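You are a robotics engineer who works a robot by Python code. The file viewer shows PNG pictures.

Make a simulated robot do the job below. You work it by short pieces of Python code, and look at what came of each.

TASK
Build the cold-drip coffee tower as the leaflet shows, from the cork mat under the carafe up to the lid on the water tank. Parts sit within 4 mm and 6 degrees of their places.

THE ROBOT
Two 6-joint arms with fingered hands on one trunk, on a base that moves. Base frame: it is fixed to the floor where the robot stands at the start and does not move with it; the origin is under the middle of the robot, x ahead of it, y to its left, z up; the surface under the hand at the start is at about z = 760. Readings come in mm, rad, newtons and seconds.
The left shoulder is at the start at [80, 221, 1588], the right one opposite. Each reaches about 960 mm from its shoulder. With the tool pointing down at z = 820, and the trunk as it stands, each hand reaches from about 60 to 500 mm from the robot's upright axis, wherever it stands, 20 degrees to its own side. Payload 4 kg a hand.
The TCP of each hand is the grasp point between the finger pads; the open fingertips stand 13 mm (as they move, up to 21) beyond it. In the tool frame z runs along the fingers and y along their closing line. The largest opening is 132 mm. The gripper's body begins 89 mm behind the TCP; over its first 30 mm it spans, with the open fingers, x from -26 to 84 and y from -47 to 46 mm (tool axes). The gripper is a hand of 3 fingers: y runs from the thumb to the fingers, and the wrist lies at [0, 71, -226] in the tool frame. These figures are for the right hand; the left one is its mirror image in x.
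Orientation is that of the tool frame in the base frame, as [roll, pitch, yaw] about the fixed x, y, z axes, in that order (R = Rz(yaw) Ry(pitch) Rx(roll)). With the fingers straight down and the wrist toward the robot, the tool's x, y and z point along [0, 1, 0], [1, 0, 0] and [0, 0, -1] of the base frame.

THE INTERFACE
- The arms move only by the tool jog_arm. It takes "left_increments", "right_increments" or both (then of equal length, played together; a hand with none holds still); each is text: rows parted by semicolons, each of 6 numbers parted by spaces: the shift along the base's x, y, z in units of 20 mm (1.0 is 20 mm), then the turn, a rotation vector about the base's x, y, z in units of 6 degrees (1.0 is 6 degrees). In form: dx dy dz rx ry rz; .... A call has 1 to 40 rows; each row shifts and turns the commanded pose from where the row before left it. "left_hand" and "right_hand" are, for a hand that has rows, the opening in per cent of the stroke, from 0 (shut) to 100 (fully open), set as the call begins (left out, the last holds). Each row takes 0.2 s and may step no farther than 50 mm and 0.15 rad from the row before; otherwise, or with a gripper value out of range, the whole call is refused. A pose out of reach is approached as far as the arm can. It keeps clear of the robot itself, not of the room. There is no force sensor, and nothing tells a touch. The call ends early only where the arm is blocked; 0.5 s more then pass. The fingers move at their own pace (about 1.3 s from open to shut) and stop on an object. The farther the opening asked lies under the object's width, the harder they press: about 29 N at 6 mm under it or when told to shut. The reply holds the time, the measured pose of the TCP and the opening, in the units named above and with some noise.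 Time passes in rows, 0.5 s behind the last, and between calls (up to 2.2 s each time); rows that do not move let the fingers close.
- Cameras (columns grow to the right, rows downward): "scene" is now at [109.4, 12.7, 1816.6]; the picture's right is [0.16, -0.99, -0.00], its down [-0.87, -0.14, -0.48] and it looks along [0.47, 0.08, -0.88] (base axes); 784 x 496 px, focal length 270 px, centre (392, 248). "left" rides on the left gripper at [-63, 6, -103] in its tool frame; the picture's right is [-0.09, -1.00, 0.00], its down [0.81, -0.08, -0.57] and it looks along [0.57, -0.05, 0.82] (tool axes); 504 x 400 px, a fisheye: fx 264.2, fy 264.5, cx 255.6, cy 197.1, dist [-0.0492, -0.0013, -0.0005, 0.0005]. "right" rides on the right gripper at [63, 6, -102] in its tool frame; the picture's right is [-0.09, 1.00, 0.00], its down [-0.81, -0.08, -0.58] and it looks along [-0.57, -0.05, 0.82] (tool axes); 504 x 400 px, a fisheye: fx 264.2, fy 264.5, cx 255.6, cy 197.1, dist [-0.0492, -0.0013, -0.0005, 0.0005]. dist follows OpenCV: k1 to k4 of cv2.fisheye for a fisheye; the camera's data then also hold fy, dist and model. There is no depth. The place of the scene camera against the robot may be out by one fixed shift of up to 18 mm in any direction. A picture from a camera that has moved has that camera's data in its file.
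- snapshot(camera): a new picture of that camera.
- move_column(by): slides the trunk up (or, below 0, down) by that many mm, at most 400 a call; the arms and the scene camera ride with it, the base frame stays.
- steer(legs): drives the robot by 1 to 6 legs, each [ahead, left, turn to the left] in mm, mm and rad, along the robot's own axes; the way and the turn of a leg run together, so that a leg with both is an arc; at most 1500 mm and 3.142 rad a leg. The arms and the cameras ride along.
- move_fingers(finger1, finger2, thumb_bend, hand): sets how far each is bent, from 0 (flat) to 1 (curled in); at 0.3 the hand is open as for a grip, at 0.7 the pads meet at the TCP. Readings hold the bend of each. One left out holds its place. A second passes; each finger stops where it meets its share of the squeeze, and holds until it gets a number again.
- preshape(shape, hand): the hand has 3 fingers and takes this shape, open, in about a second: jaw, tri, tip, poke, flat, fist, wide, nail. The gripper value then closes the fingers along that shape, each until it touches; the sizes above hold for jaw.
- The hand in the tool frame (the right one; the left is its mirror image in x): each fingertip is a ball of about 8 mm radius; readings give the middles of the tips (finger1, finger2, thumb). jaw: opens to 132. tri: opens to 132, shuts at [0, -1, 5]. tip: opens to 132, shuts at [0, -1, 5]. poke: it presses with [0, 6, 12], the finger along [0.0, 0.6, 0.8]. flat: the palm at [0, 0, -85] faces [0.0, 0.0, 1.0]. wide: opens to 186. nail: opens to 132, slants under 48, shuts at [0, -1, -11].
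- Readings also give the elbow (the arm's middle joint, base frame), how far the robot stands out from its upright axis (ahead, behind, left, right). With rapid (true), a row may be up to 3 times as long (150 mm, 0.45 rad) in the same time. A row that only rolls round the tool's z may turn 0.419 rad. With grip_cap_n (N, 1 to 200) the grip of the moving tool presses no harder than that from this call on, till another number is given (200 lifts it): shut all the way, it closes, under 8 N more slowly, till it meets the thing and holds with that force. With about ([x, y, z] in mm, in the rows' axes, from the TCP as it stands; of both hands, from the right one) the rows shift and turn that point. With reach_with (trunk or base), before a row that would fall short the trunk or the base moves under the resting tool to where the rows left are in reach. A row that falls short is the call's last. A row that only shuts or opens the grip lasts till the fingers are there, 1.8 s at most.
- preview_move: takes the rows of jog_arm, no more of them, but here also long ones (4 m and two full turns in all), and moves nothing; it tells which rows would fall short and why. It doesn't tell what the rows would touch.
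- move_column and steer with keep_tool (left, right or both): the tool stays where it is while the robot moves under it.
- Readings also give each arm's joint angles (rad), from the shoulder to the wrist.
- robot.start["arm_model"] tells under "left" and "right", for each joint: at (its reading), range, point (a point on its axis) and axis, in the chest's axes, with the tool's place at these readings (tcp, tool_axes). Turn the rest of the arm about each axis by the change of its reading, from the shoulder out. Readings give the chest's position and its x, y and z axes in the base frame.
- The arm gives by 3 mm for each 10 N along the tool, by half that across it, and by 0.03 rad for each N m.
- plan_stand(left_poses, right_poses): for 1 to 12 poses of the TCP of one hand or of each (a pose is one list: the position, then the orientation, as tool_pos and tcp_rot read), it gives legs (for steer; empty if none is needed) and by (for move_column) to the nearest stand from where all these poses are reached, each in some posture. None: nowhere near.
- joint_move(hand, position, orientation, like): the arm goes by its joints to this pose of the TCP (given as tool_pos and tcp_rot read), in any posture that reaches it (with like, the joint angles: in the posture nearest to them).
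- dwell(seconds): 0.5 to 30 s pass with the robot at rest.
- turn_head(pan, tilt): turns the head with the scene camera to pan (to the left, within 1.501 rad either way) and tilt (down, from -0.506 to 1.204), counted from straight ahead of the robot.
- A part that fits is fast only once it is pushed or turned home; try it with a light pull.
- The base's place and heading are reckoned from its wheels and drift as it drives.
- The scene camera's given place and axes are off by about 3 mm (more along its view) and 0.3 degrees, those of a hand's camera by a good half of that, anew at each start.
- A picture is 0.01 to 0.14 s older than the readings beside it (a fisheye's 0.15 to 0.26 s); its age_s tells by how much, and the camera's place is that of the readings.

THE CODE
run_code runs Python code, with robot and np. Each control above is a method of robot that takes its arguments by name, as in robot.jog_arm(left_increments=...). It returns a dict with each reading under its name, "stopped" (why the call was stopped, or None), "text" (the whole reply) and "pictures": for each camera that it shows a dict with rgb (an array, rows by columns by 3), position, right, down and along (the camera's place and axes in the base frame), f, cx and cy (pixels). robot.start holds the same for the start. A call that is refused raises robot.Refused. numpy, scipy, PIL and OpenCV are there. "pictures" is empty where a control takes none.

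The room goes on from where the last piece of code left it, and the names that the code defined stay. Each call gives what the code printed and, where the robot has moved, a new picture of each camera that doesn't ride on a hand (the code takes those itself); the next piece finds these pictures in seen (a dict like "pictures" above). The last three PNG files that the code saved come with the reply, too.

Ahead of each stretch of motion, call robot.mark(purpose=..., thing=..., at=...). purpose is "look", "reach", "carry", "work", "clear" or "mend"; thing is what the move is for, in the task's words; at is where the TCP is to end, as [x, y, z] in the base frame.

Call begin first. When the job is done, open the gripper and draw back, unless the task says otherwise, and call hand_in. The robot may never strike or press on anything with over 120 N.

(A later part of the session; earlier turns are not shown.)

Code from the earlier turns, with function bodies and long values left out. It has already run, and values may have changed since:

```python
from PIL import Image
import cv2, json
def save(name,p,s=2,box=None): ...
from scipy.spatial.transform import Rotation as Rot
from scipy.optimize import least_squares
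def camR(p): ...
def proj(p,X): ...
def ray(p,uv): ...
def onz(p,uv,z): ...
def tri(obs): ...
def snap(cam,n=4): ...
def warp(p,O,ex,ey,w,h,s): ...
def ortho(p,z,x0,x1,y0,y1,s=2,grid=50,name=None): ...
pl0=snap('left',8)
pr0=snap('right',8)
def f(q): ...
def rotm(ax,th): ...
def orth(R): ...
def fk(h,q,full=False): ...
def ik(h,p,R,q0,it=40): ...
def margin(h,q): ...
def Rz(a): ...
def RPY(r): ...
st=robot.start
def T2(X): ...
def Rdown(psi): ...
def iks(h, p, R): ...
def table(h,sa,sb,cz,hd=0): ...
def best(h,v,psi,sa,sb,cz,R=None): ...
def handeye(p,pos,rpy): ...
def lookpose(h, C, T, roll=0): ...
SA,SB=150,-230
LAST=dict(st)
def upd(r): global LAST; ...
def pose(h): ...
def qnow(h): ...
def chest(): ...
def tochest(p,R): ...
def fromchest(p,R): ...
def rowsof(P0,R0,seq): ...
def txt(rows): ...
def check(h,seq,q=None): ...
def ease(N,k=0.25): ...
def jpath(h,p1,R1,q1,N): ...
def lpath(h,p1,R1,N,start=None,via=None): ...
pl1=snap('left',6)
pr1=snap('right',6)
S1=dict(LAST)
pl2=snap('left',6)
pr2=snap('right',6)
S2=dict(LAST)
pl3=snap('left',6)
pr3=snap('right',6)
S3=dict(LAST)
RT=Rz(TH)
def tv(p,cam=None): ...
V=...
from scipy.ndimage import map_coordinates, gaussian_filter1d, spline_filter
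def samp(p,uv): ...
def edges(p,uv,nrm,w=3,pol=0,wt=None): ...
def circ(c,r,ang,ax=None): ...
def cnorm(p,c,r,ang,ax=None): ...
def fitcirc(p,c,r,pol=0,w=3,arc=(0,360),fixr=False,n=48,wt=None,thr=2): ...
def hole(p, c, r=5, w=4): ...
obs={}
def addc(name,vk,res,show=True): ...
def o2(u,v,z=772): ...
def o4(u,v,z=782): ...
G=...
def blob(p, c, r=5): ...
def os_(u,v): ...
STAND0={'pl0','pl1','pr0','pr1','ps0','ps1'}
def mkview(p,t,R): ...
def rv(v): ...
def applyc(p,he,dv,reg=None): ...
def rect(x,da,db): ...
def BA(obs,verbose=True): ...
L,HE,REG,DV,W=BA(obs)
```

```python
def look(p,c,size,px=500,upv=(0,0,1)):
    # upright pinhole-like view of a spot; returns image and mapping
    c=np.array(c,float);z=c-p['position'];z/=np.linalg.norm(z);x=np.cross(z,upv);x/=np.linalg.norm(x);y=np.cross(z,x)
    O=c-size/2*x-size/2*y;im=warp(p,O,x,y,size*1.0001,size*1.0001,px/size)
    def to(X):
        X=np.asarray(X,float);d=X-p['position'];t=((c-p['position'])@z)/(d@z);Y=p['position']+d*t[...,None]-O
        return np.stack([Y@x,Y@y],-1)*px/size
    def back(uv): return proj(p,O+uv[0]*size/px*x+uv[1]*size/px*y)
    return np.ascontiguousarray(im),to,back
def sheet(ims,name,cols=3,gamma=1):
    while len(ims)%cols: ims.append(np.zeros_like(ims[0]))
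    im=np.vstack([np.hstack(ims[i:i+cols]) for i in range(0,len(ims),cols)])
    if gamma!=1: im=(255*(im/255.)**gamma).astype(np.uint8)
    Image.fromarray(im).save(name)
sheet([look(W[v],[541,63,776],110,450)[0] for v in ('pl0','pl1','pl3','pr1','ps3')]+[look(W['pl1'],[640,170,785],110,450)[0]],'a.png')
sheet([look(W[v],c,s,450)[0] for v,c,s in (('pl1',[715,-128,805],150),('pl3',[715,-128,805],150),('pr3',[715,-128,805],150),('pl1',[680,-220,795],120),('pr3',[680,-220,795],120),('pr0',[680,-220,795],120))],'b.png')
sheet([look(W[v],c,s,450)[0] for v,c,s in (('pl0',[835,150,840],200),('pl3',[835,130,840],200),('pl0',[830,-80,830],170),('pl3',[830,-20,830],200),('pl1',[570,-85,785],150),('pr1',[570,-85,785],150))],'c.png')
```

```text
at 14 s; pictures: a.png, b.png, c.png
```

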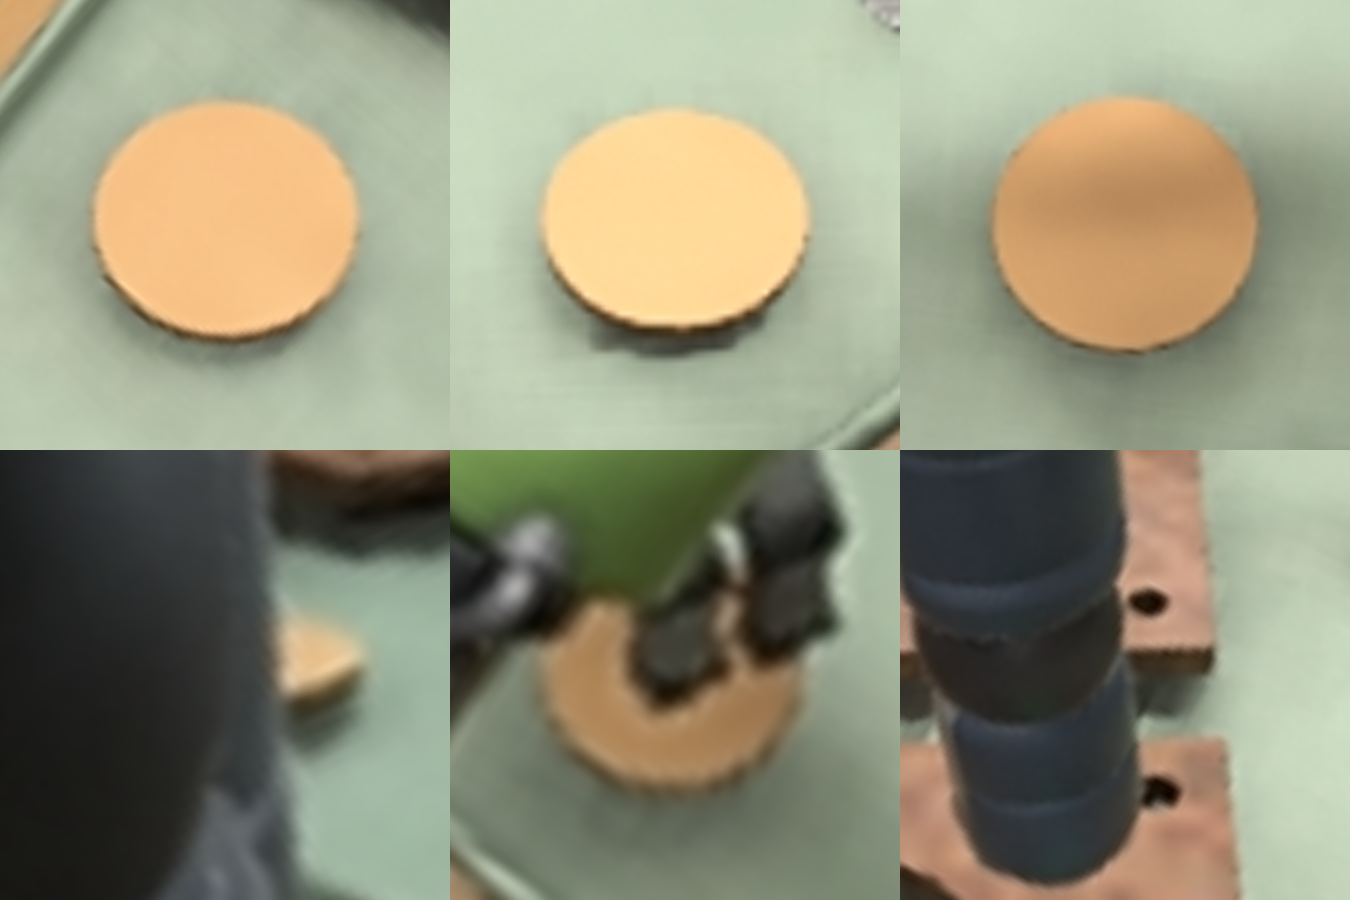

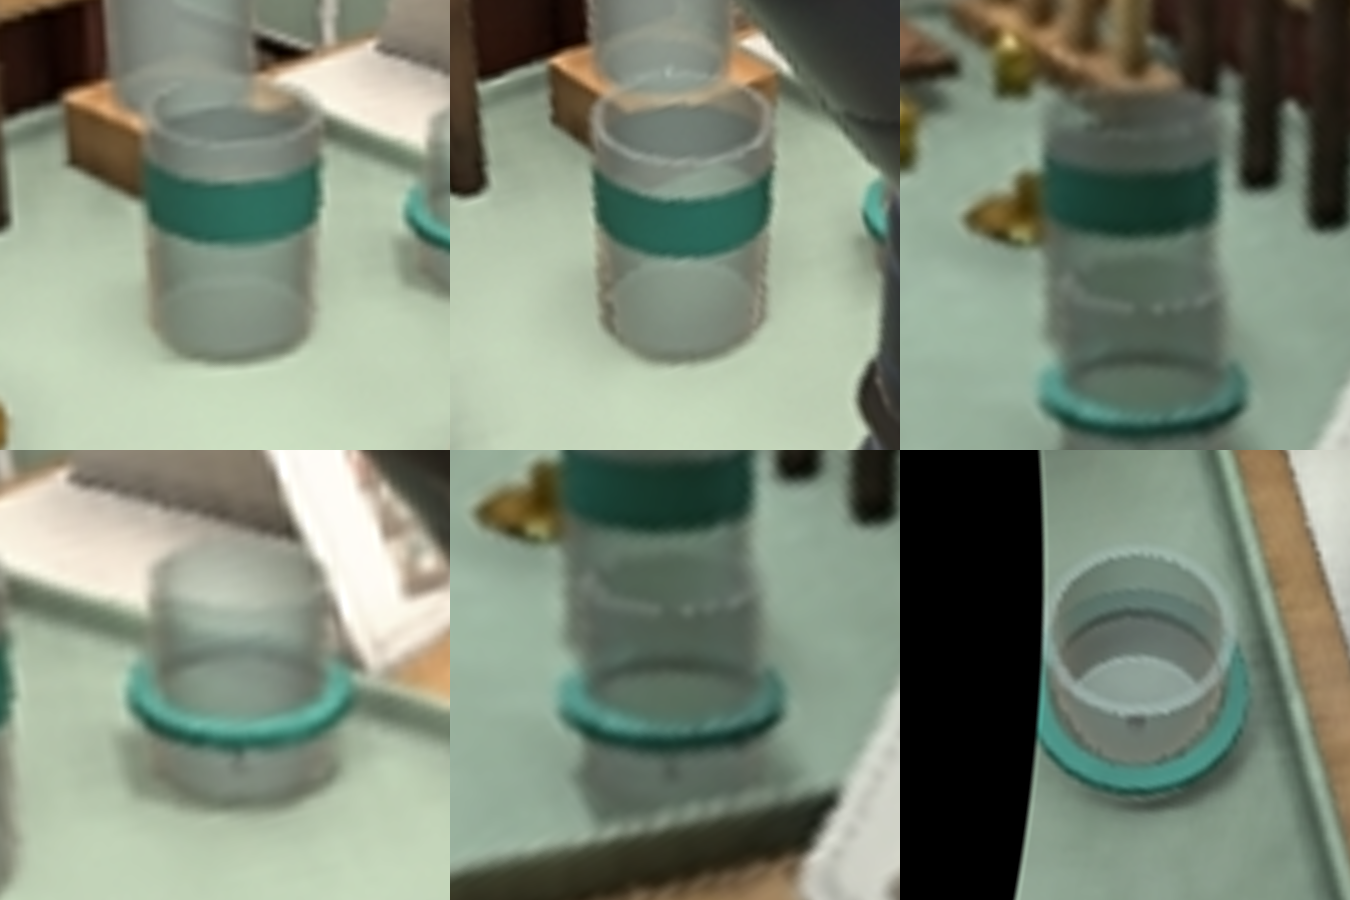

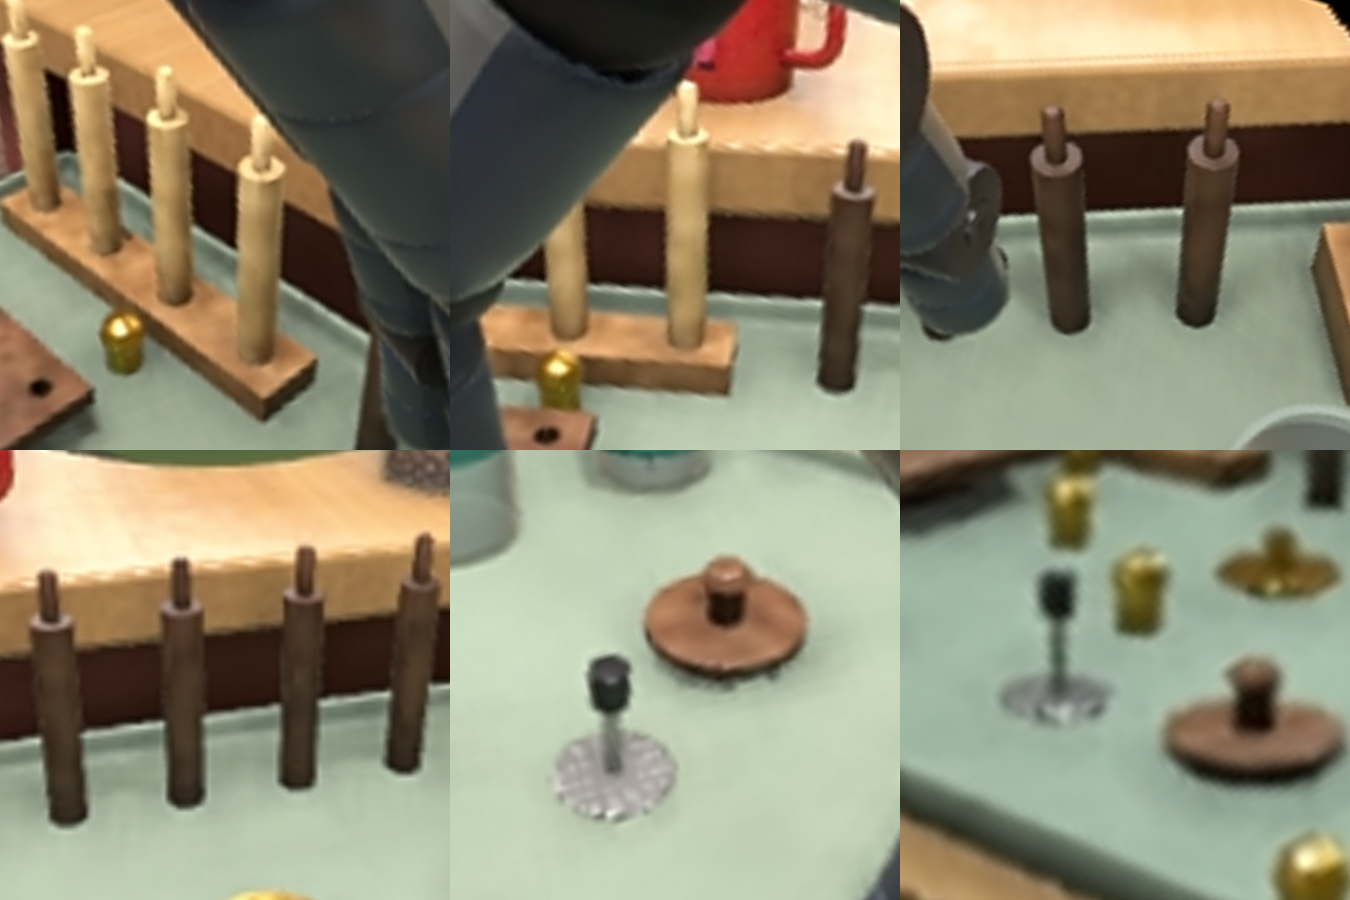

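```python
# all poses from here on are in the table frame (base frame turned by TH)
def poseT(h):
    p,R=pose(h);return RT.T@p,RT.T@R
def toB(p): return (RT@np.asarray(p,float))
def chk(h,seq,q=None): return check(h,[(RT@p,RT@R) for p,R in seq],q)
MOUNT={}
for h,lst in (('left',((st,pl0),(S1,pl1),(S2,pl2),(S3,pl3))),('right',((st,pr0),(S1,pr1),(S2,pr2),(S3,pr3)))):
    hs=[handeye(p,np.array(S[h+'_tool_pos']),S[h+'_tcp_rot']) for S,p in lst]
    MOUNT[h]=(np.array([-63,6,-102.7]) if h=='left' else np.array([63,6,-102.5]),orth(np.mean([x[1] for x in hs],0)))
def truemount(h):
    t,R=MOUNT[h];he=HE[h];return t+R@he[:3],R@rv(he[3:]/1000)
def toolof(q):
    t,R=truemount(q['cam']);Rt=camR(q)@R.T;return q['position']-Rt@t,Rt
for h,vk in (('left','pl3'),('right','pr3')):
    print(h,poseT(h)[0],toolof(W[vk])[0],Rot.from_matrix(toolof(W[vk])[1]@poseT(h)[1].T).as_rotvec())
CMD={h:(0.5*(poseT(h)[0]+toolof(W[vk])[0]),orth(poseT(h)[1]+toolof(W[vk])[1])) for h,vk in (('left','pl3'),('right','pr3'))}
def slerp(R0,R1,s): return Rot.from_rotvec(Rot.from_matrix(R1@R0.T).as_rotvec()*s).as_matrix()@R0
def path(h,wps,v=36,wv=0.11,blend=25,N=None,start=None,k=None):
    """wps: list of (pos,R); corners rounded; trapezoid timing"""
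    P=[CMD[h] if start is None else start]+[(np.array(p,float),R) for p,R in wps]
    pts=[];
    for (p0,R0),(p1,R1) in zip(P[:-1],P[1:]):
        n=max(2,int(max(np.linalg.norm(p1-p0),Rot.from_matrix(R1@R0.T).magnitude()*v/wv)/1.0))
        pts+=[(p0+(p1-p0)*s,slerp(R0,R1,s)) for s in np.arange(n)/n]
    pts.append(P[-1]);X=np.array([p for p,R in pts]);RR_=np.array([R for p,R in pts])
    if len(wps)>1 and blend:
        m=min(int(blend),len(X)-1);Xp=np.vstack([2*X[0]-X[m:0:-1],X,2*X[-1]-X[-2:-m-2:-1]]);ker=np.ones(2*m+1)/(2*m+1)
        X=np.stack([np.convolve(Xp[:,i],ker,'valid') for i in range(3)],1)
    Ln=len(X)-1
    if N is None: N=max(2,int(np.ceil(Ln/v+min(3,Ln/8))))
    k=min(0.5,3/N) if k is None else k
    out=[]
    for s in ease(N,k):
        u=s*Ln;i=min(int(u),Ln-1);f=u-i;out.append((X[i]*(1-f)+X[i+1]*f,slerp(RR_[i],RR_[i+1],f)))
    out[-1]=P[-1];return out
def rowsT(h,seq): return rowsof(RT@CMD[h][0],RT@CMD[h][1],[(RT@p,RT@R) for p,R in seq])
def report(h):
    p,R=poseT(h);print(h,'t=%.1f'%LAST['time'],'cmd',np.round(CMD[h][0],1),'meas-cmd',np.round(p-CMD[h][0],1),'rot',np.round(Rot.from_matrix(R@CMD[h][1].T).as_rotvec()*1000,1),'w',LAST[h+'_width'],'cz',LAST['chest position'][2])
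def run(left=None,right=None,mark=None,dry=False,**kw):
    seqs={h:list(s) for h,s in (('left',left),('right',right)) if s}
    N=max(len(s) for s in seqs.values());args={}
    for h,s in seqs.items():
        s+= [s[-1]]*(N-len(s));rows=rowsT(h,s);args[h+'_increments']=txt(rows);m,Q=chk(h,s)
        a,b=np.linalg.norm(rows[:,:3],axis=1).max()*20,np.linalg.norm(rows[:,3:],axis=1).max()*np.radians(6)
        if dry or m.min()<0.1: print(h,'rows',N,'max step %.1f mm %.3f rad'%(a,b),'min margin %.2f'%m.min(),'q end',np.round(Q[-1],2))
        assert a<49.5 and b<0.149 and N<=40,(a,b,N)
    pv=robot.preview_move(**args)['text']
    if dry or 'every row is in reach' not in pv: print(pv);return None
    if mark: robot.mark(purpose=mark[0],thing=mark[1],at=np.round(toB(mark[2] if len(mark)>2 else list(seqs.values())[0][-1][0]),1).tolist())
    r=upd(robot.jog_arm(**args,**kw))
    for h,s in seqs.items(): CMD[h]=s[-1];report(h)
    if 'short' in r['text'] or 'block' in r['text']: print(r['text'])
    return r
def pct(w): return float(np.clip((w+1.5)/1.325,0,100))
for C in ((544,-715,925),(544,-730,930),(544,-715,945)):
    print(C,[round(best('right',lookpose('right',C,(554,-465,800),np.radians(ro))[0],0,SA-6,SB,1377,lookpose('right',C,(554,-465,800),np.radians(ro))[1])[0],2) for ro in range(-60,31,15)])
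pO,RO=lookpose('right',(544,-720,930),(554,-465,790),np.radians(-10));print(pO,RO)
sR=path('right',[(pO,RO)]);sL=path('left',[([541,63,820],Rdown(np.radians(-110)))],N=len(sR))
run(sL,sR,dry=True)
```

```text
left [517.098885    59.12396409 933.        ] [517.60814973  57.87065506 932.54678561] [ 5.93145389e-04 -6.90433418e-06  1.81520469e-03]
right [ 532.37066153 -667.70075539  966.7       ] [ 531.81510798 -666.03878251  967.38646872] [-0.0027331  -0.00120436 -0.00025846]
(544, -715, 925) [np.float64(0.13), np.float64(0.27), np.float64(0.36), np.float64(0.41), np.float64(0.4), np.float64(0.18), np.float64(-0.02)]
(544, -730, 930) [np.float64(0.11), np.float64(0.24), np.float64(0.33), np.float64(0.38), np.float64(0.37), np.float64(0.2), np.float64(-0.0)]
(544, -715, 945) [np.float64(0.13), np.float64(0.27), np.float64(0.36), np.float64(0.41), np.float64(0.39), np.float64(0.17), np.float64(-0.03)]
[ 548.79087153 -619.19094885  866.64478904] [[ 0.19936528 -0.97295277  0.11668931]
 [-0.88836858 -0.12919324  0.44057959]
 [-0.41358766 -0.19149939 -0.89009732]]
left rows 11 max step 13.9 mm 0.001 rad min margin 0.21 q end [ 0.03 -0.23  2.03 -0.64 -1.52 -2.01]
right rows 11 max step 13.5 mm 0.096 rad min margin 0.26 q end [ 0.88 -0.06  1.89  0.96 -1.59  2.4 ]
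every row is in reach
left fingertips at the last pose, as now bent (base frame): [[470.0, 200.0, 815.0], [494.0, 201.0, 815.0], [479.0, 309.0, 816.0]]
right fingertips at the last pose, as now bent (base frame): [[679.0, -418.0, 843.0], [667.0, -400.0, 852.0], [801.0, -339.0, 877.0]]
at 14 s; pictures: scene
```

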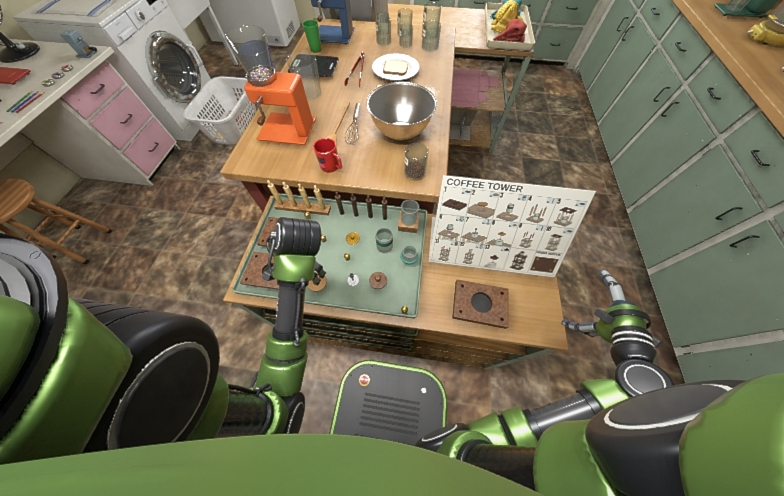

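```python
sR=path('right',[(pO,RO)],N=9);sL=path('left',[([541,63,815],Rdown(np.radians(-110)))],N=9)
run(sL,sR,mark=('reach','cork mat'),left_hand=pct(80))
cnt=[4]
def grab(cams=('left','right'),n=4):
    k=cnt[0];cnt[0]+=1;out=[]
    for c in cams:
        key='p'+c[0]+str(k);V[key]=tv(snap(c,n),c);V[key]['S']=dict(LAST);V[key]['key']=key
        if c in CMD: V[key]['cmd']=CMD[c]
        W[key]=applyc(V[key],HE[c],np.zeros(6));out.append(key)
    print(out);return out
kl,kr=grab()
save('l.png',V[kl],2.5);save('r.png',V[kr],2.5);print(LAST['left_fingertips'])
for k in (kl,kr): print(toolof(W[k])[0]-V[k]['cmd'][0])
```

```text
left t=16.7 cmd [541.  63. 815.] meas-cmd [-1.2 -0.7  0.1] rot [-0.9 -0.7 -2.5] w 80.5 cz 1377.5
right t=16.7 cmd [ 548.8 -619.2  866.6] meas-cmd [-0.  -0.8 -1.8] rot [ 0.7 -0.5 -3.8] w 132.0 cz 1377.5
['pl4', 'pr4']
[[-12.0, 48.0, 5.1], [11.3, 47.1, 5.3], [0.2, -50.4, 4.1]]
[-2.19884512 -0.05805135  0.82716378]
[-1.97081019 -0.24537982  0.36793293]
at 17 s; pictures: scene, l.png, r.png
```

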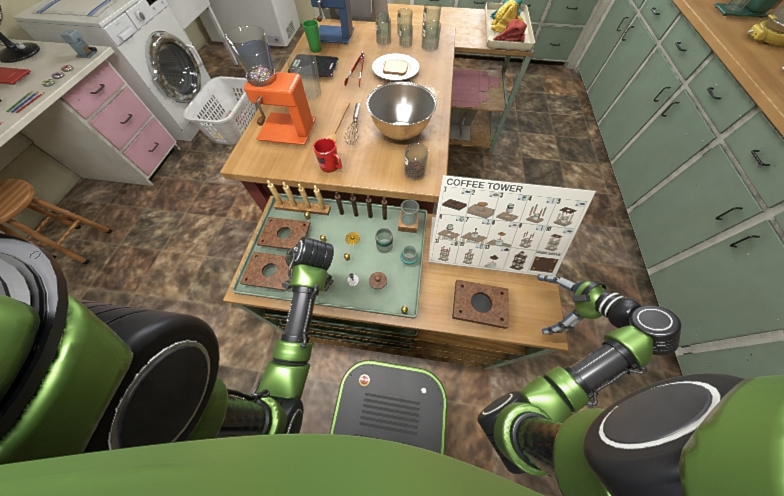

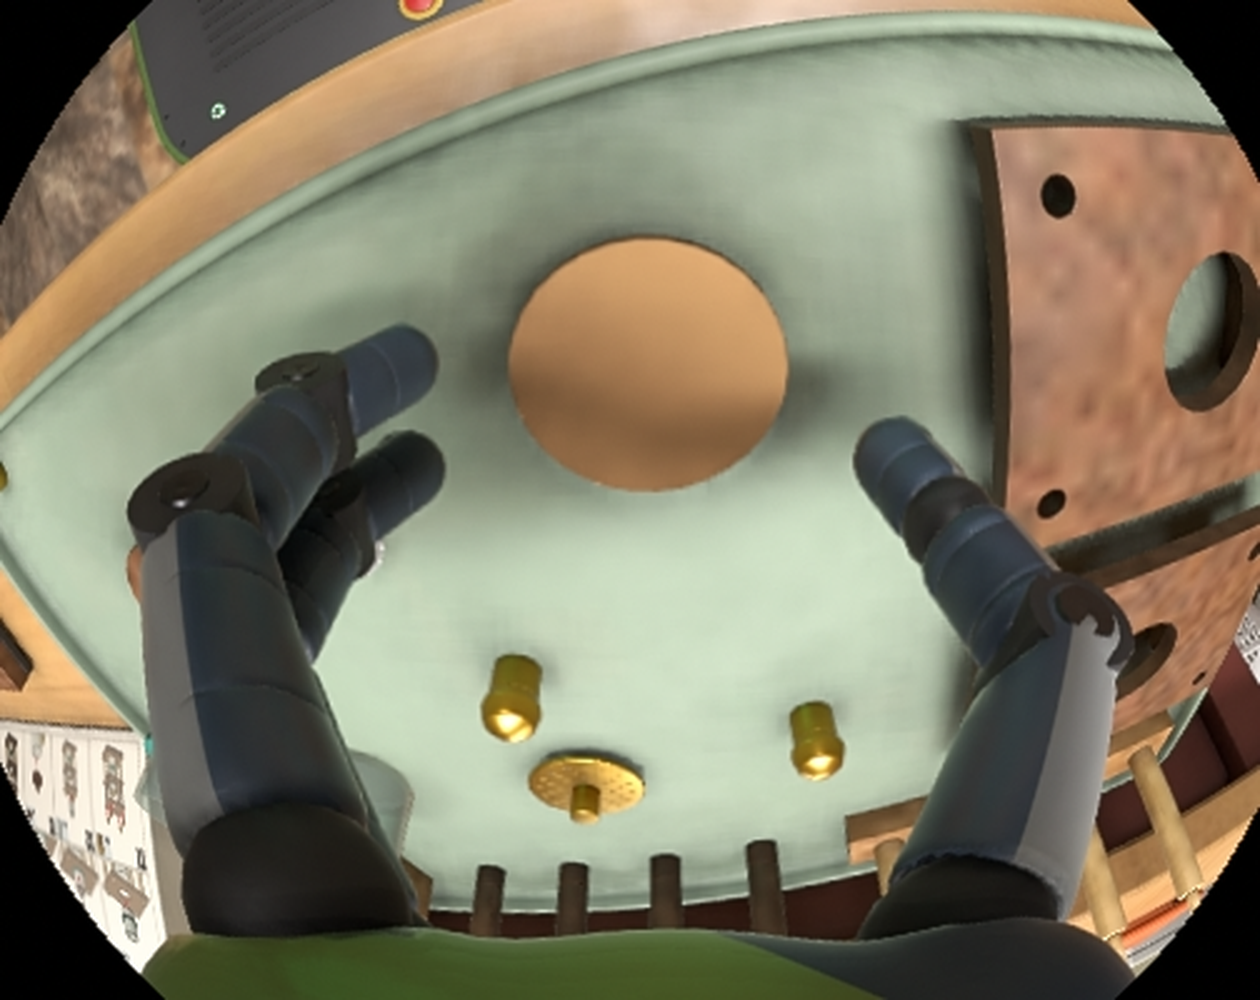

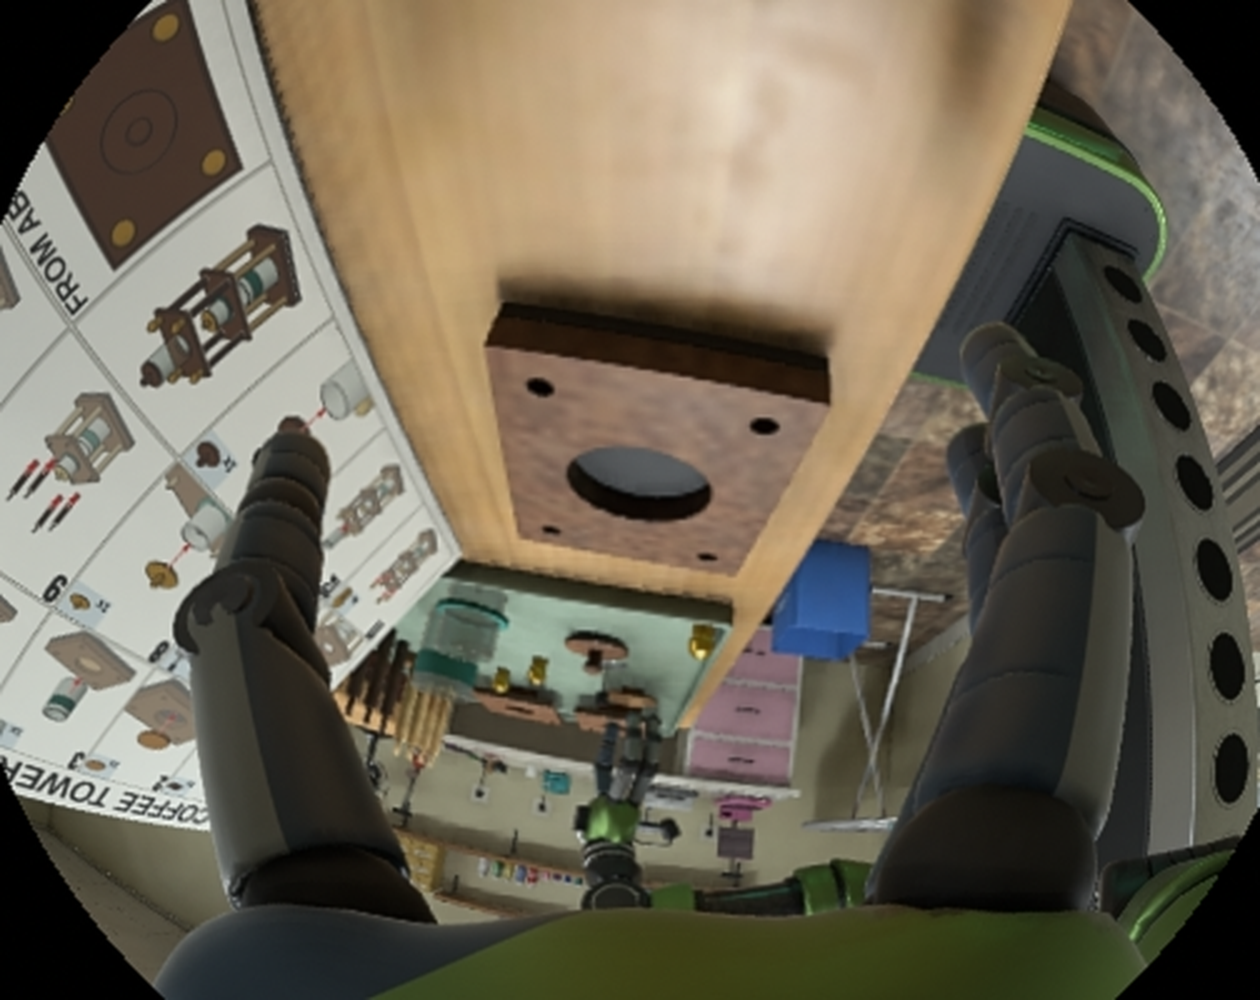

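```python
def addw(name,vk,res,show=True):
    c,r,e,fr=res;obs[(name,vk)]=(proj(W[vk],c),c.copy(),r)
    if show: print(name,vk,np.round(c,1),'r %.2f e %.2f f %.2f'%(r,e,fr), 'd',np.round(c-L[name],1)[:2] if name in L else '')
addw('cork',kl,fitcirc(W[kl],L['cork'],32,w=5,wt=(-1,0,1)));addw('gold',kl,fitcirc(W[kl],L['gold'],25.5,w=3,wt=(-1,0,1)))
for nm in ('A1','A4'): addw(nm,kl,hole(W[kl],L[nm]))
for nm in ('H1','H2','H3','H4'): addw(nm,kr,hole(W[kr],L[nm]))
addw('Hc',kr,fitcirc(W[kr],L['Hc'],33,wt=(1,0,-0.5)))
L,HE,REG,DV,W=BA(obs)
for vk in ('pl0','pl3','pl4'): print(vk,fitcirc(W[vk],L['cork'],32,w=3,wt=(-1,0,1)))
def toolview(p):
    t,R=truemount(p['cam']);return mkview(p,t,R)
def drawcirc(im,to,c,r,col=(255,0,0),ax=None):
    pts=to(circ(c,r,np.linspace(0,2*np.pi,60),ax));
    for q in pts[::2]: cv2.circle(im,(int(q[0]*16),int(q[1]*16)),14,col,-1,cv2.LINE_AA,4)
ims=[]
for vk,S in (('pl0',st),('pl3',S3),('pl4',V['pl4']['S'])):
    q=toolview(V[vk])
    for tip in S['left_fingertips']:
        im,to,_=look(q,tip,40,400,upv=(0,0,-1));im=(255*(im/255.)**0.6).astype(np.uint8);drawcirc(im,to,tip,8,ax=np.array(tip)-q['position']);ims.append(im)
sheet(ims,'a.png')
```

```text
cork pl4 [539.5  63.5 781. ] r 32.21 e 0.11 f 1.00 d [-1.4  0.3]
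gold pl4 [726.  -12.8 771.9] r 26.24 e 0.28 f 0.92 d [ 0.2 -0.6]
A1 pl4 [509.7 162.6 793.8] r 5.07 e 0.07 f 1.00 d [-1.5  0.9]
A4 pl4 [594.5 164.1 793.8] r 4.97 e 0.04 f 1.00 d [-0.8  1. ]
H1 pr4 [ 511.8 -398.5  786.1] r 4.96 e 0.11 f 1.00 d [-2.4  3.1]
H2 pr4 [ 507.  -523.4  786.1] r 5.36 e 0.10 f 1.00 d [-2.4  2.6]
H3 pr4 [ 591.9 -526.5  786.1] r 5.30 e 0.15 f 1.00 d [-1.6  2.8]
H4 pr4 [ 596.7 -401.3  786.1] r 4.77 e 0.09 f 1.00 d [-1.6  3.6]
Hc pr4 [ 552.  -462.6  786.1] r 32.91 e 0.12 f 1.00 d [-1.9  2.8]
spacing [ 84.10667888 124.41688185] H,A,B [ 552.9 -465.2  787.1  -39.1  551.5  224.5  794.6   16.9  696.8  227.
  794.5   18.7]
{'H1': [513.3, -401.3, 787.1], 'H2': [508.4, -525.7, 787.1], 'H3': [592.5, -529.0, 787.1], 'H4': [597.3, -404.6, 787.1], 'Hc': [552.9, -465.2, 787.1], 'A1': [510.5, 161.6, 794.6], 'A2': [508.4, 286.0, 794.6], 'A3': [592.5, 287.4, 794.6], 'A4': [594.6, 163.0, 794.6], 'Ac': [551.5, 224.5, 794.6], 'B1': [655.9, 164.1, 794.5], 'B2': [653.6, 288.4, 794.5], 'B3': [737.7, 290.0, 794.5], 'B4': [740.0, 165.6, 794.5], 'Bc': [696.8, 227.0, 794.5], 'cork': [540.1, 63.2, 781.8], 'filt': [569.1, -49.1, 769.6], 'gold': [724.8, -12.3, 772.8]}
{'left': array([-0.8,  0.2,  0.4, -0.9, -2.7,  0.3]), 'right': array([ 0.7,  0.3, -0.2, -0.7,  0.5,  1.6]), 'scene': array([10.4, -1.2,  1.5, -2.7,  4. ,  5.7])} reg [-0.7  0.2  2.5]
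pl0 [-0.4  1.5  1.1  0.6 -0.4  0.6] rms 0.09 max 0.23
pl1 [-1.1 -0.6 -0.7 -0.3  0.7 -1.4] rms 0.07 max 0.16
pl2 [-1.9  1.2  0.1 -0.6 -1.8 -1.6] rms 0.08 max 0.25
pl3 [ 0.  -0.9  0.1  0.4  0.8  1. ] rms 0.09 max 0.30
pl4 [ 1.2 -0.3 -0.6  0.1  0.6  0.3] rms 0.03 max 0.05
pr0 [ 0.8 -0.5  1.  -1.1  0.2  0.1] rms 0.11 max 0.20
pr1 [ 0.6 -0.1 -0.1 -0.1 -0.1 -1.2] rms 0.15 max 0.27
pr2 [-1.3  1.8 -0.3  0.   1.1  0.9] rms 0.10 max 0.16
pr3 [ 0.7 -0.8  0.2 -0.2 -0.2 -0.2] rms 0.10 max 0.14
pr4 [ 0.8 -0.4 -0.7  0.1  0.1 -0.5] rms 0.07 max 0.12
ps3 [ 0.  -0.1 -0.  -0.2  0.3 -0.8] rms 0.10 max 0.23
pl0 (array([540.22831869,  63.28777222, 781.8346244 ]), np.float64(32.13057181085636), np.float64(0.10416778362281068), np.float64(1.0))
pl3 (array([540.09041727,  63.20910838, 781.8346244 ]), np.float64(31.912025087294207), np.float64(0.05544569729217322), np.float64(1.0))
pl4 (array([540.12024427,  63.26993258, 781.8346244 ]), np.float64(31.97100091216604), np.float64(0.10902058571650006), np.float64(1.0))
at 17 s; pictures: a.png
```

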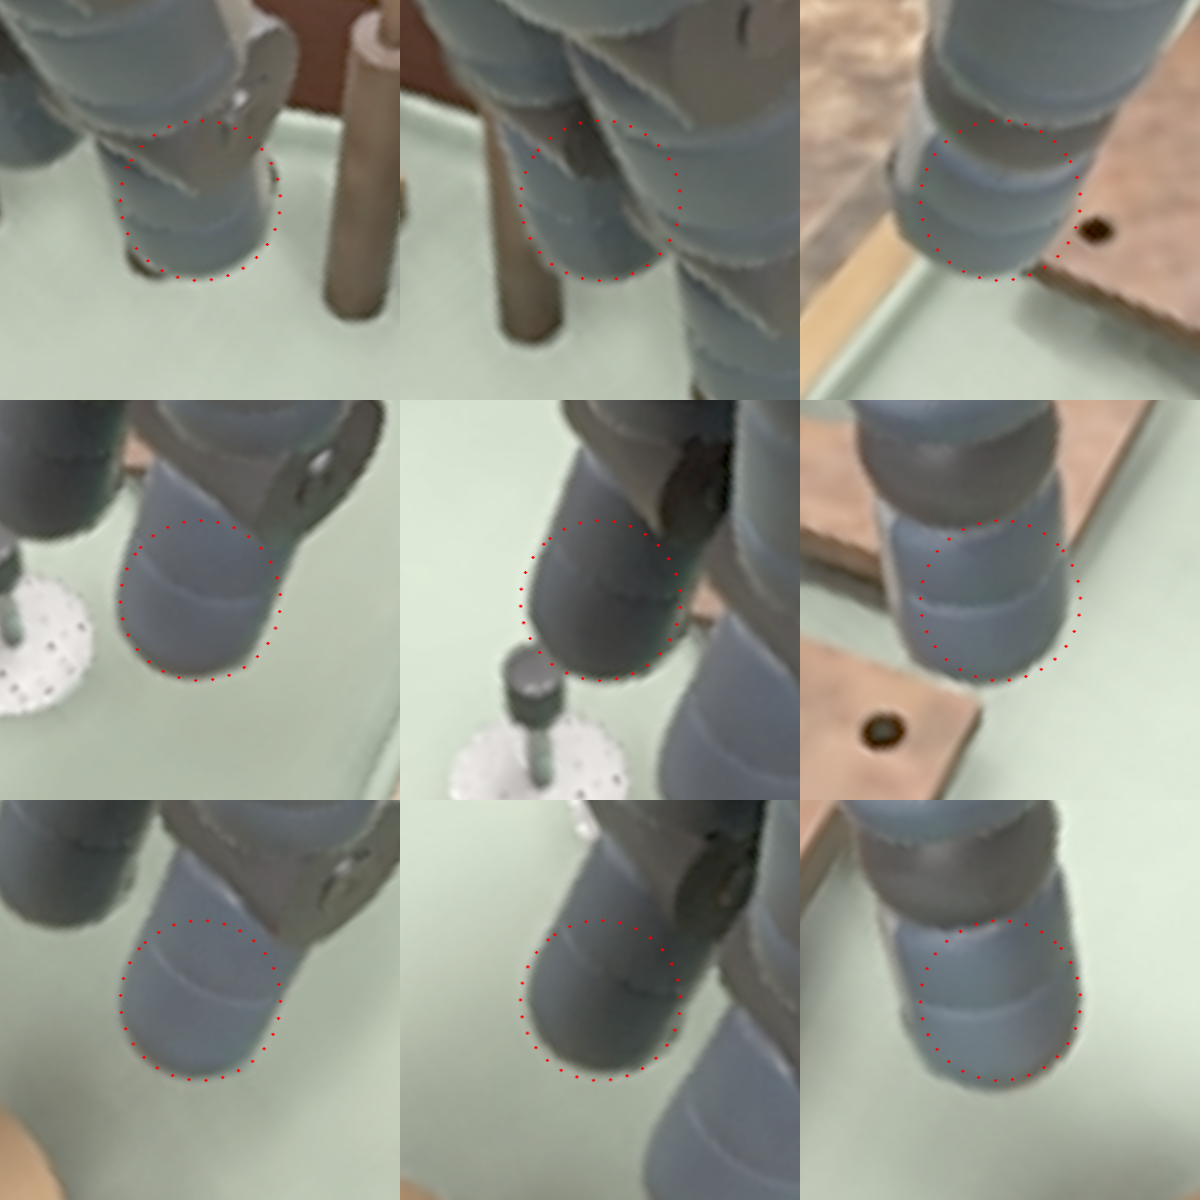

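```python
def still(h,n=1): return [CMD[h]]*n
def grip(w,cap=None,n=1,mark=None,h='left'):
    kw={h+'_hand':0.0 if w==0 else pct(w)}
    if cap: kw['grip_cap_n']=cap
    return run(**{h:still(h,n)},mark=mark,**kw)
pe,Re=toolof(W[kl]);err=pe-CMD['left'][0];print('err',err,Rot.from_matrix(Re@CMD['left'][1].T).as_rotvec())
tgt=np.array([540.15,63.25,786.0])-err
run(path('left',[(tgt,CMD['left'][1])],N=3),mark=('reach','cork mat'))
grip(0,cap=10);print(LAST['left_fingertips'])
kl,=grab(('left',));save('l.png',V[kl],2.5)
q=toolview(V[kl])
def fitcirc3(p,c,r,wt=None,pol=0,arc=(0,360),w=4,n=64,tilt=False,ax=None,thr=2):
    c=np.array(c,float);ax=np.array([0,0,1.]) if ax is None else np.array(ax,float)
    ang=np.radians(np.linspace(*arc,n,endpoint=False)) if np.ndim(arc)==1 else np.concatenate([np.radians(np.linspace(*a,n//len(arc))) for a in arc])
    for ww in (w,max(1.5,w/2),1.2):
        uv,nn=cnorm(p,c,r,ang,ax);e,s=edges(p,uv,nn,ww,pol,wt);m=s>max(thr,0.25*np.median(s))
        def f(x): return ((proj(p,circ(x[:3],r,ang[m],[x[3],x[4],1] if tilt else ax))-e[m])*nn[m]).sum(1)
        o=least_squares(f,[*c,ax[0]/ax[2],ax[1]/ax[2]],loss='cauchy',f_scale=0.3);c=o.x[:3]
        if tilt: ax=np.array([o.x[3],o.x[4],1])
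    return c,ax,np.median(np.abs(o.fun)),m.mean()
print(fitcirc3(q,[0,0,4.2],32,wt=(-1,0,1)),fitcirc3(q,[0,0,4.2],32,wt=(-1,0,1),tilt=True))
```

```text
err [-1.10344138 -0.34861137  0.20688213] [-0.00126509  0.00055337 -0.00274154]
left t=17.8 cmd [541.3  63.6 785.8] meas-cmd [-1.3  0.   1. ] rot [-0.2  1.1 -2.5] w 80.5 cz 1377.1
left t=19.5 cmd [541.3  63.6 785.8] meas-cmd [-1.3  0.1  1.1] rot [-0.9 -0.7 -2.5] w 56.1 cz 1377.1
[[-12.1, 35.8, 5.4], [12.0, 35.7, 5.1], [-0.4, -37.1, 3.7]]
['pl5']
(array([0.65887057, 0.15765142, 4.55263303]), array([0., 0., 1.]), np.float64(0.17698506121347046), np.float64(0.875)) (array([0.78188716, 0.20532668, 4.9604796 ]), array([ 0.01109544, -0.00772975,  1.        ]), np.float64(0.15724629035718746), np.float64(0.875))
at 20 s; pictures: scene, l.png
```

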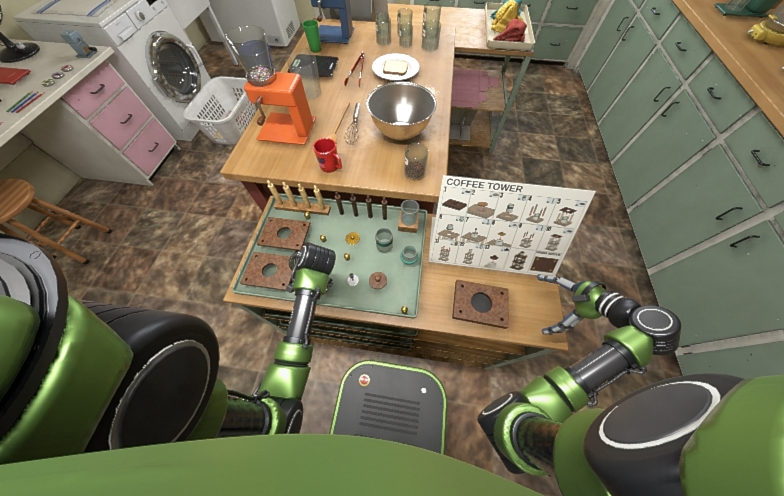

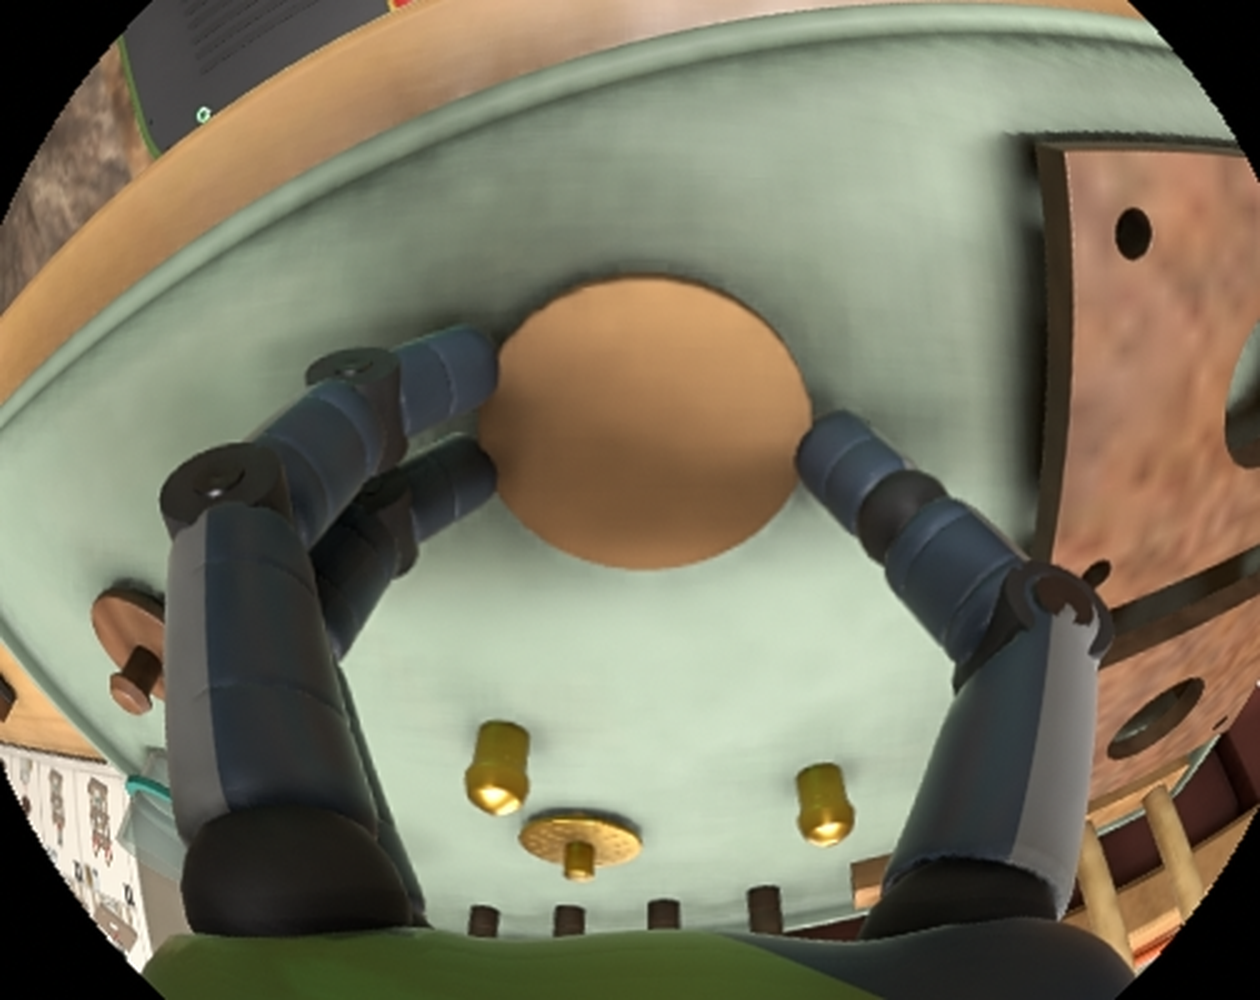

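```python
p0,R0=CMD['left'];RB=Rdown(np.radians(-178))
s=path('left',[(p0+[0,0,85],R0),([553,-465,872],RB),([553.5,-465,810],RB)],blend=35)
run(s,mark=('carry','cork mat'))
kl,kr=grab();save('l.png',V[kl],2.5);sheet([look(W[kr],[553,-465,800],200,1000)[0]],'r.png',1)
```

```text
left t=24.4 cmd [ 553.5 -465.   810. ] meas-cmd [-1.3  0.2 -0.2] rot [ 1.  -0.6  6.3] w 55.3 cz 1377.3
['pl6', 'pr6']
at 24 s; pictures: scene, l.png, r.png
```

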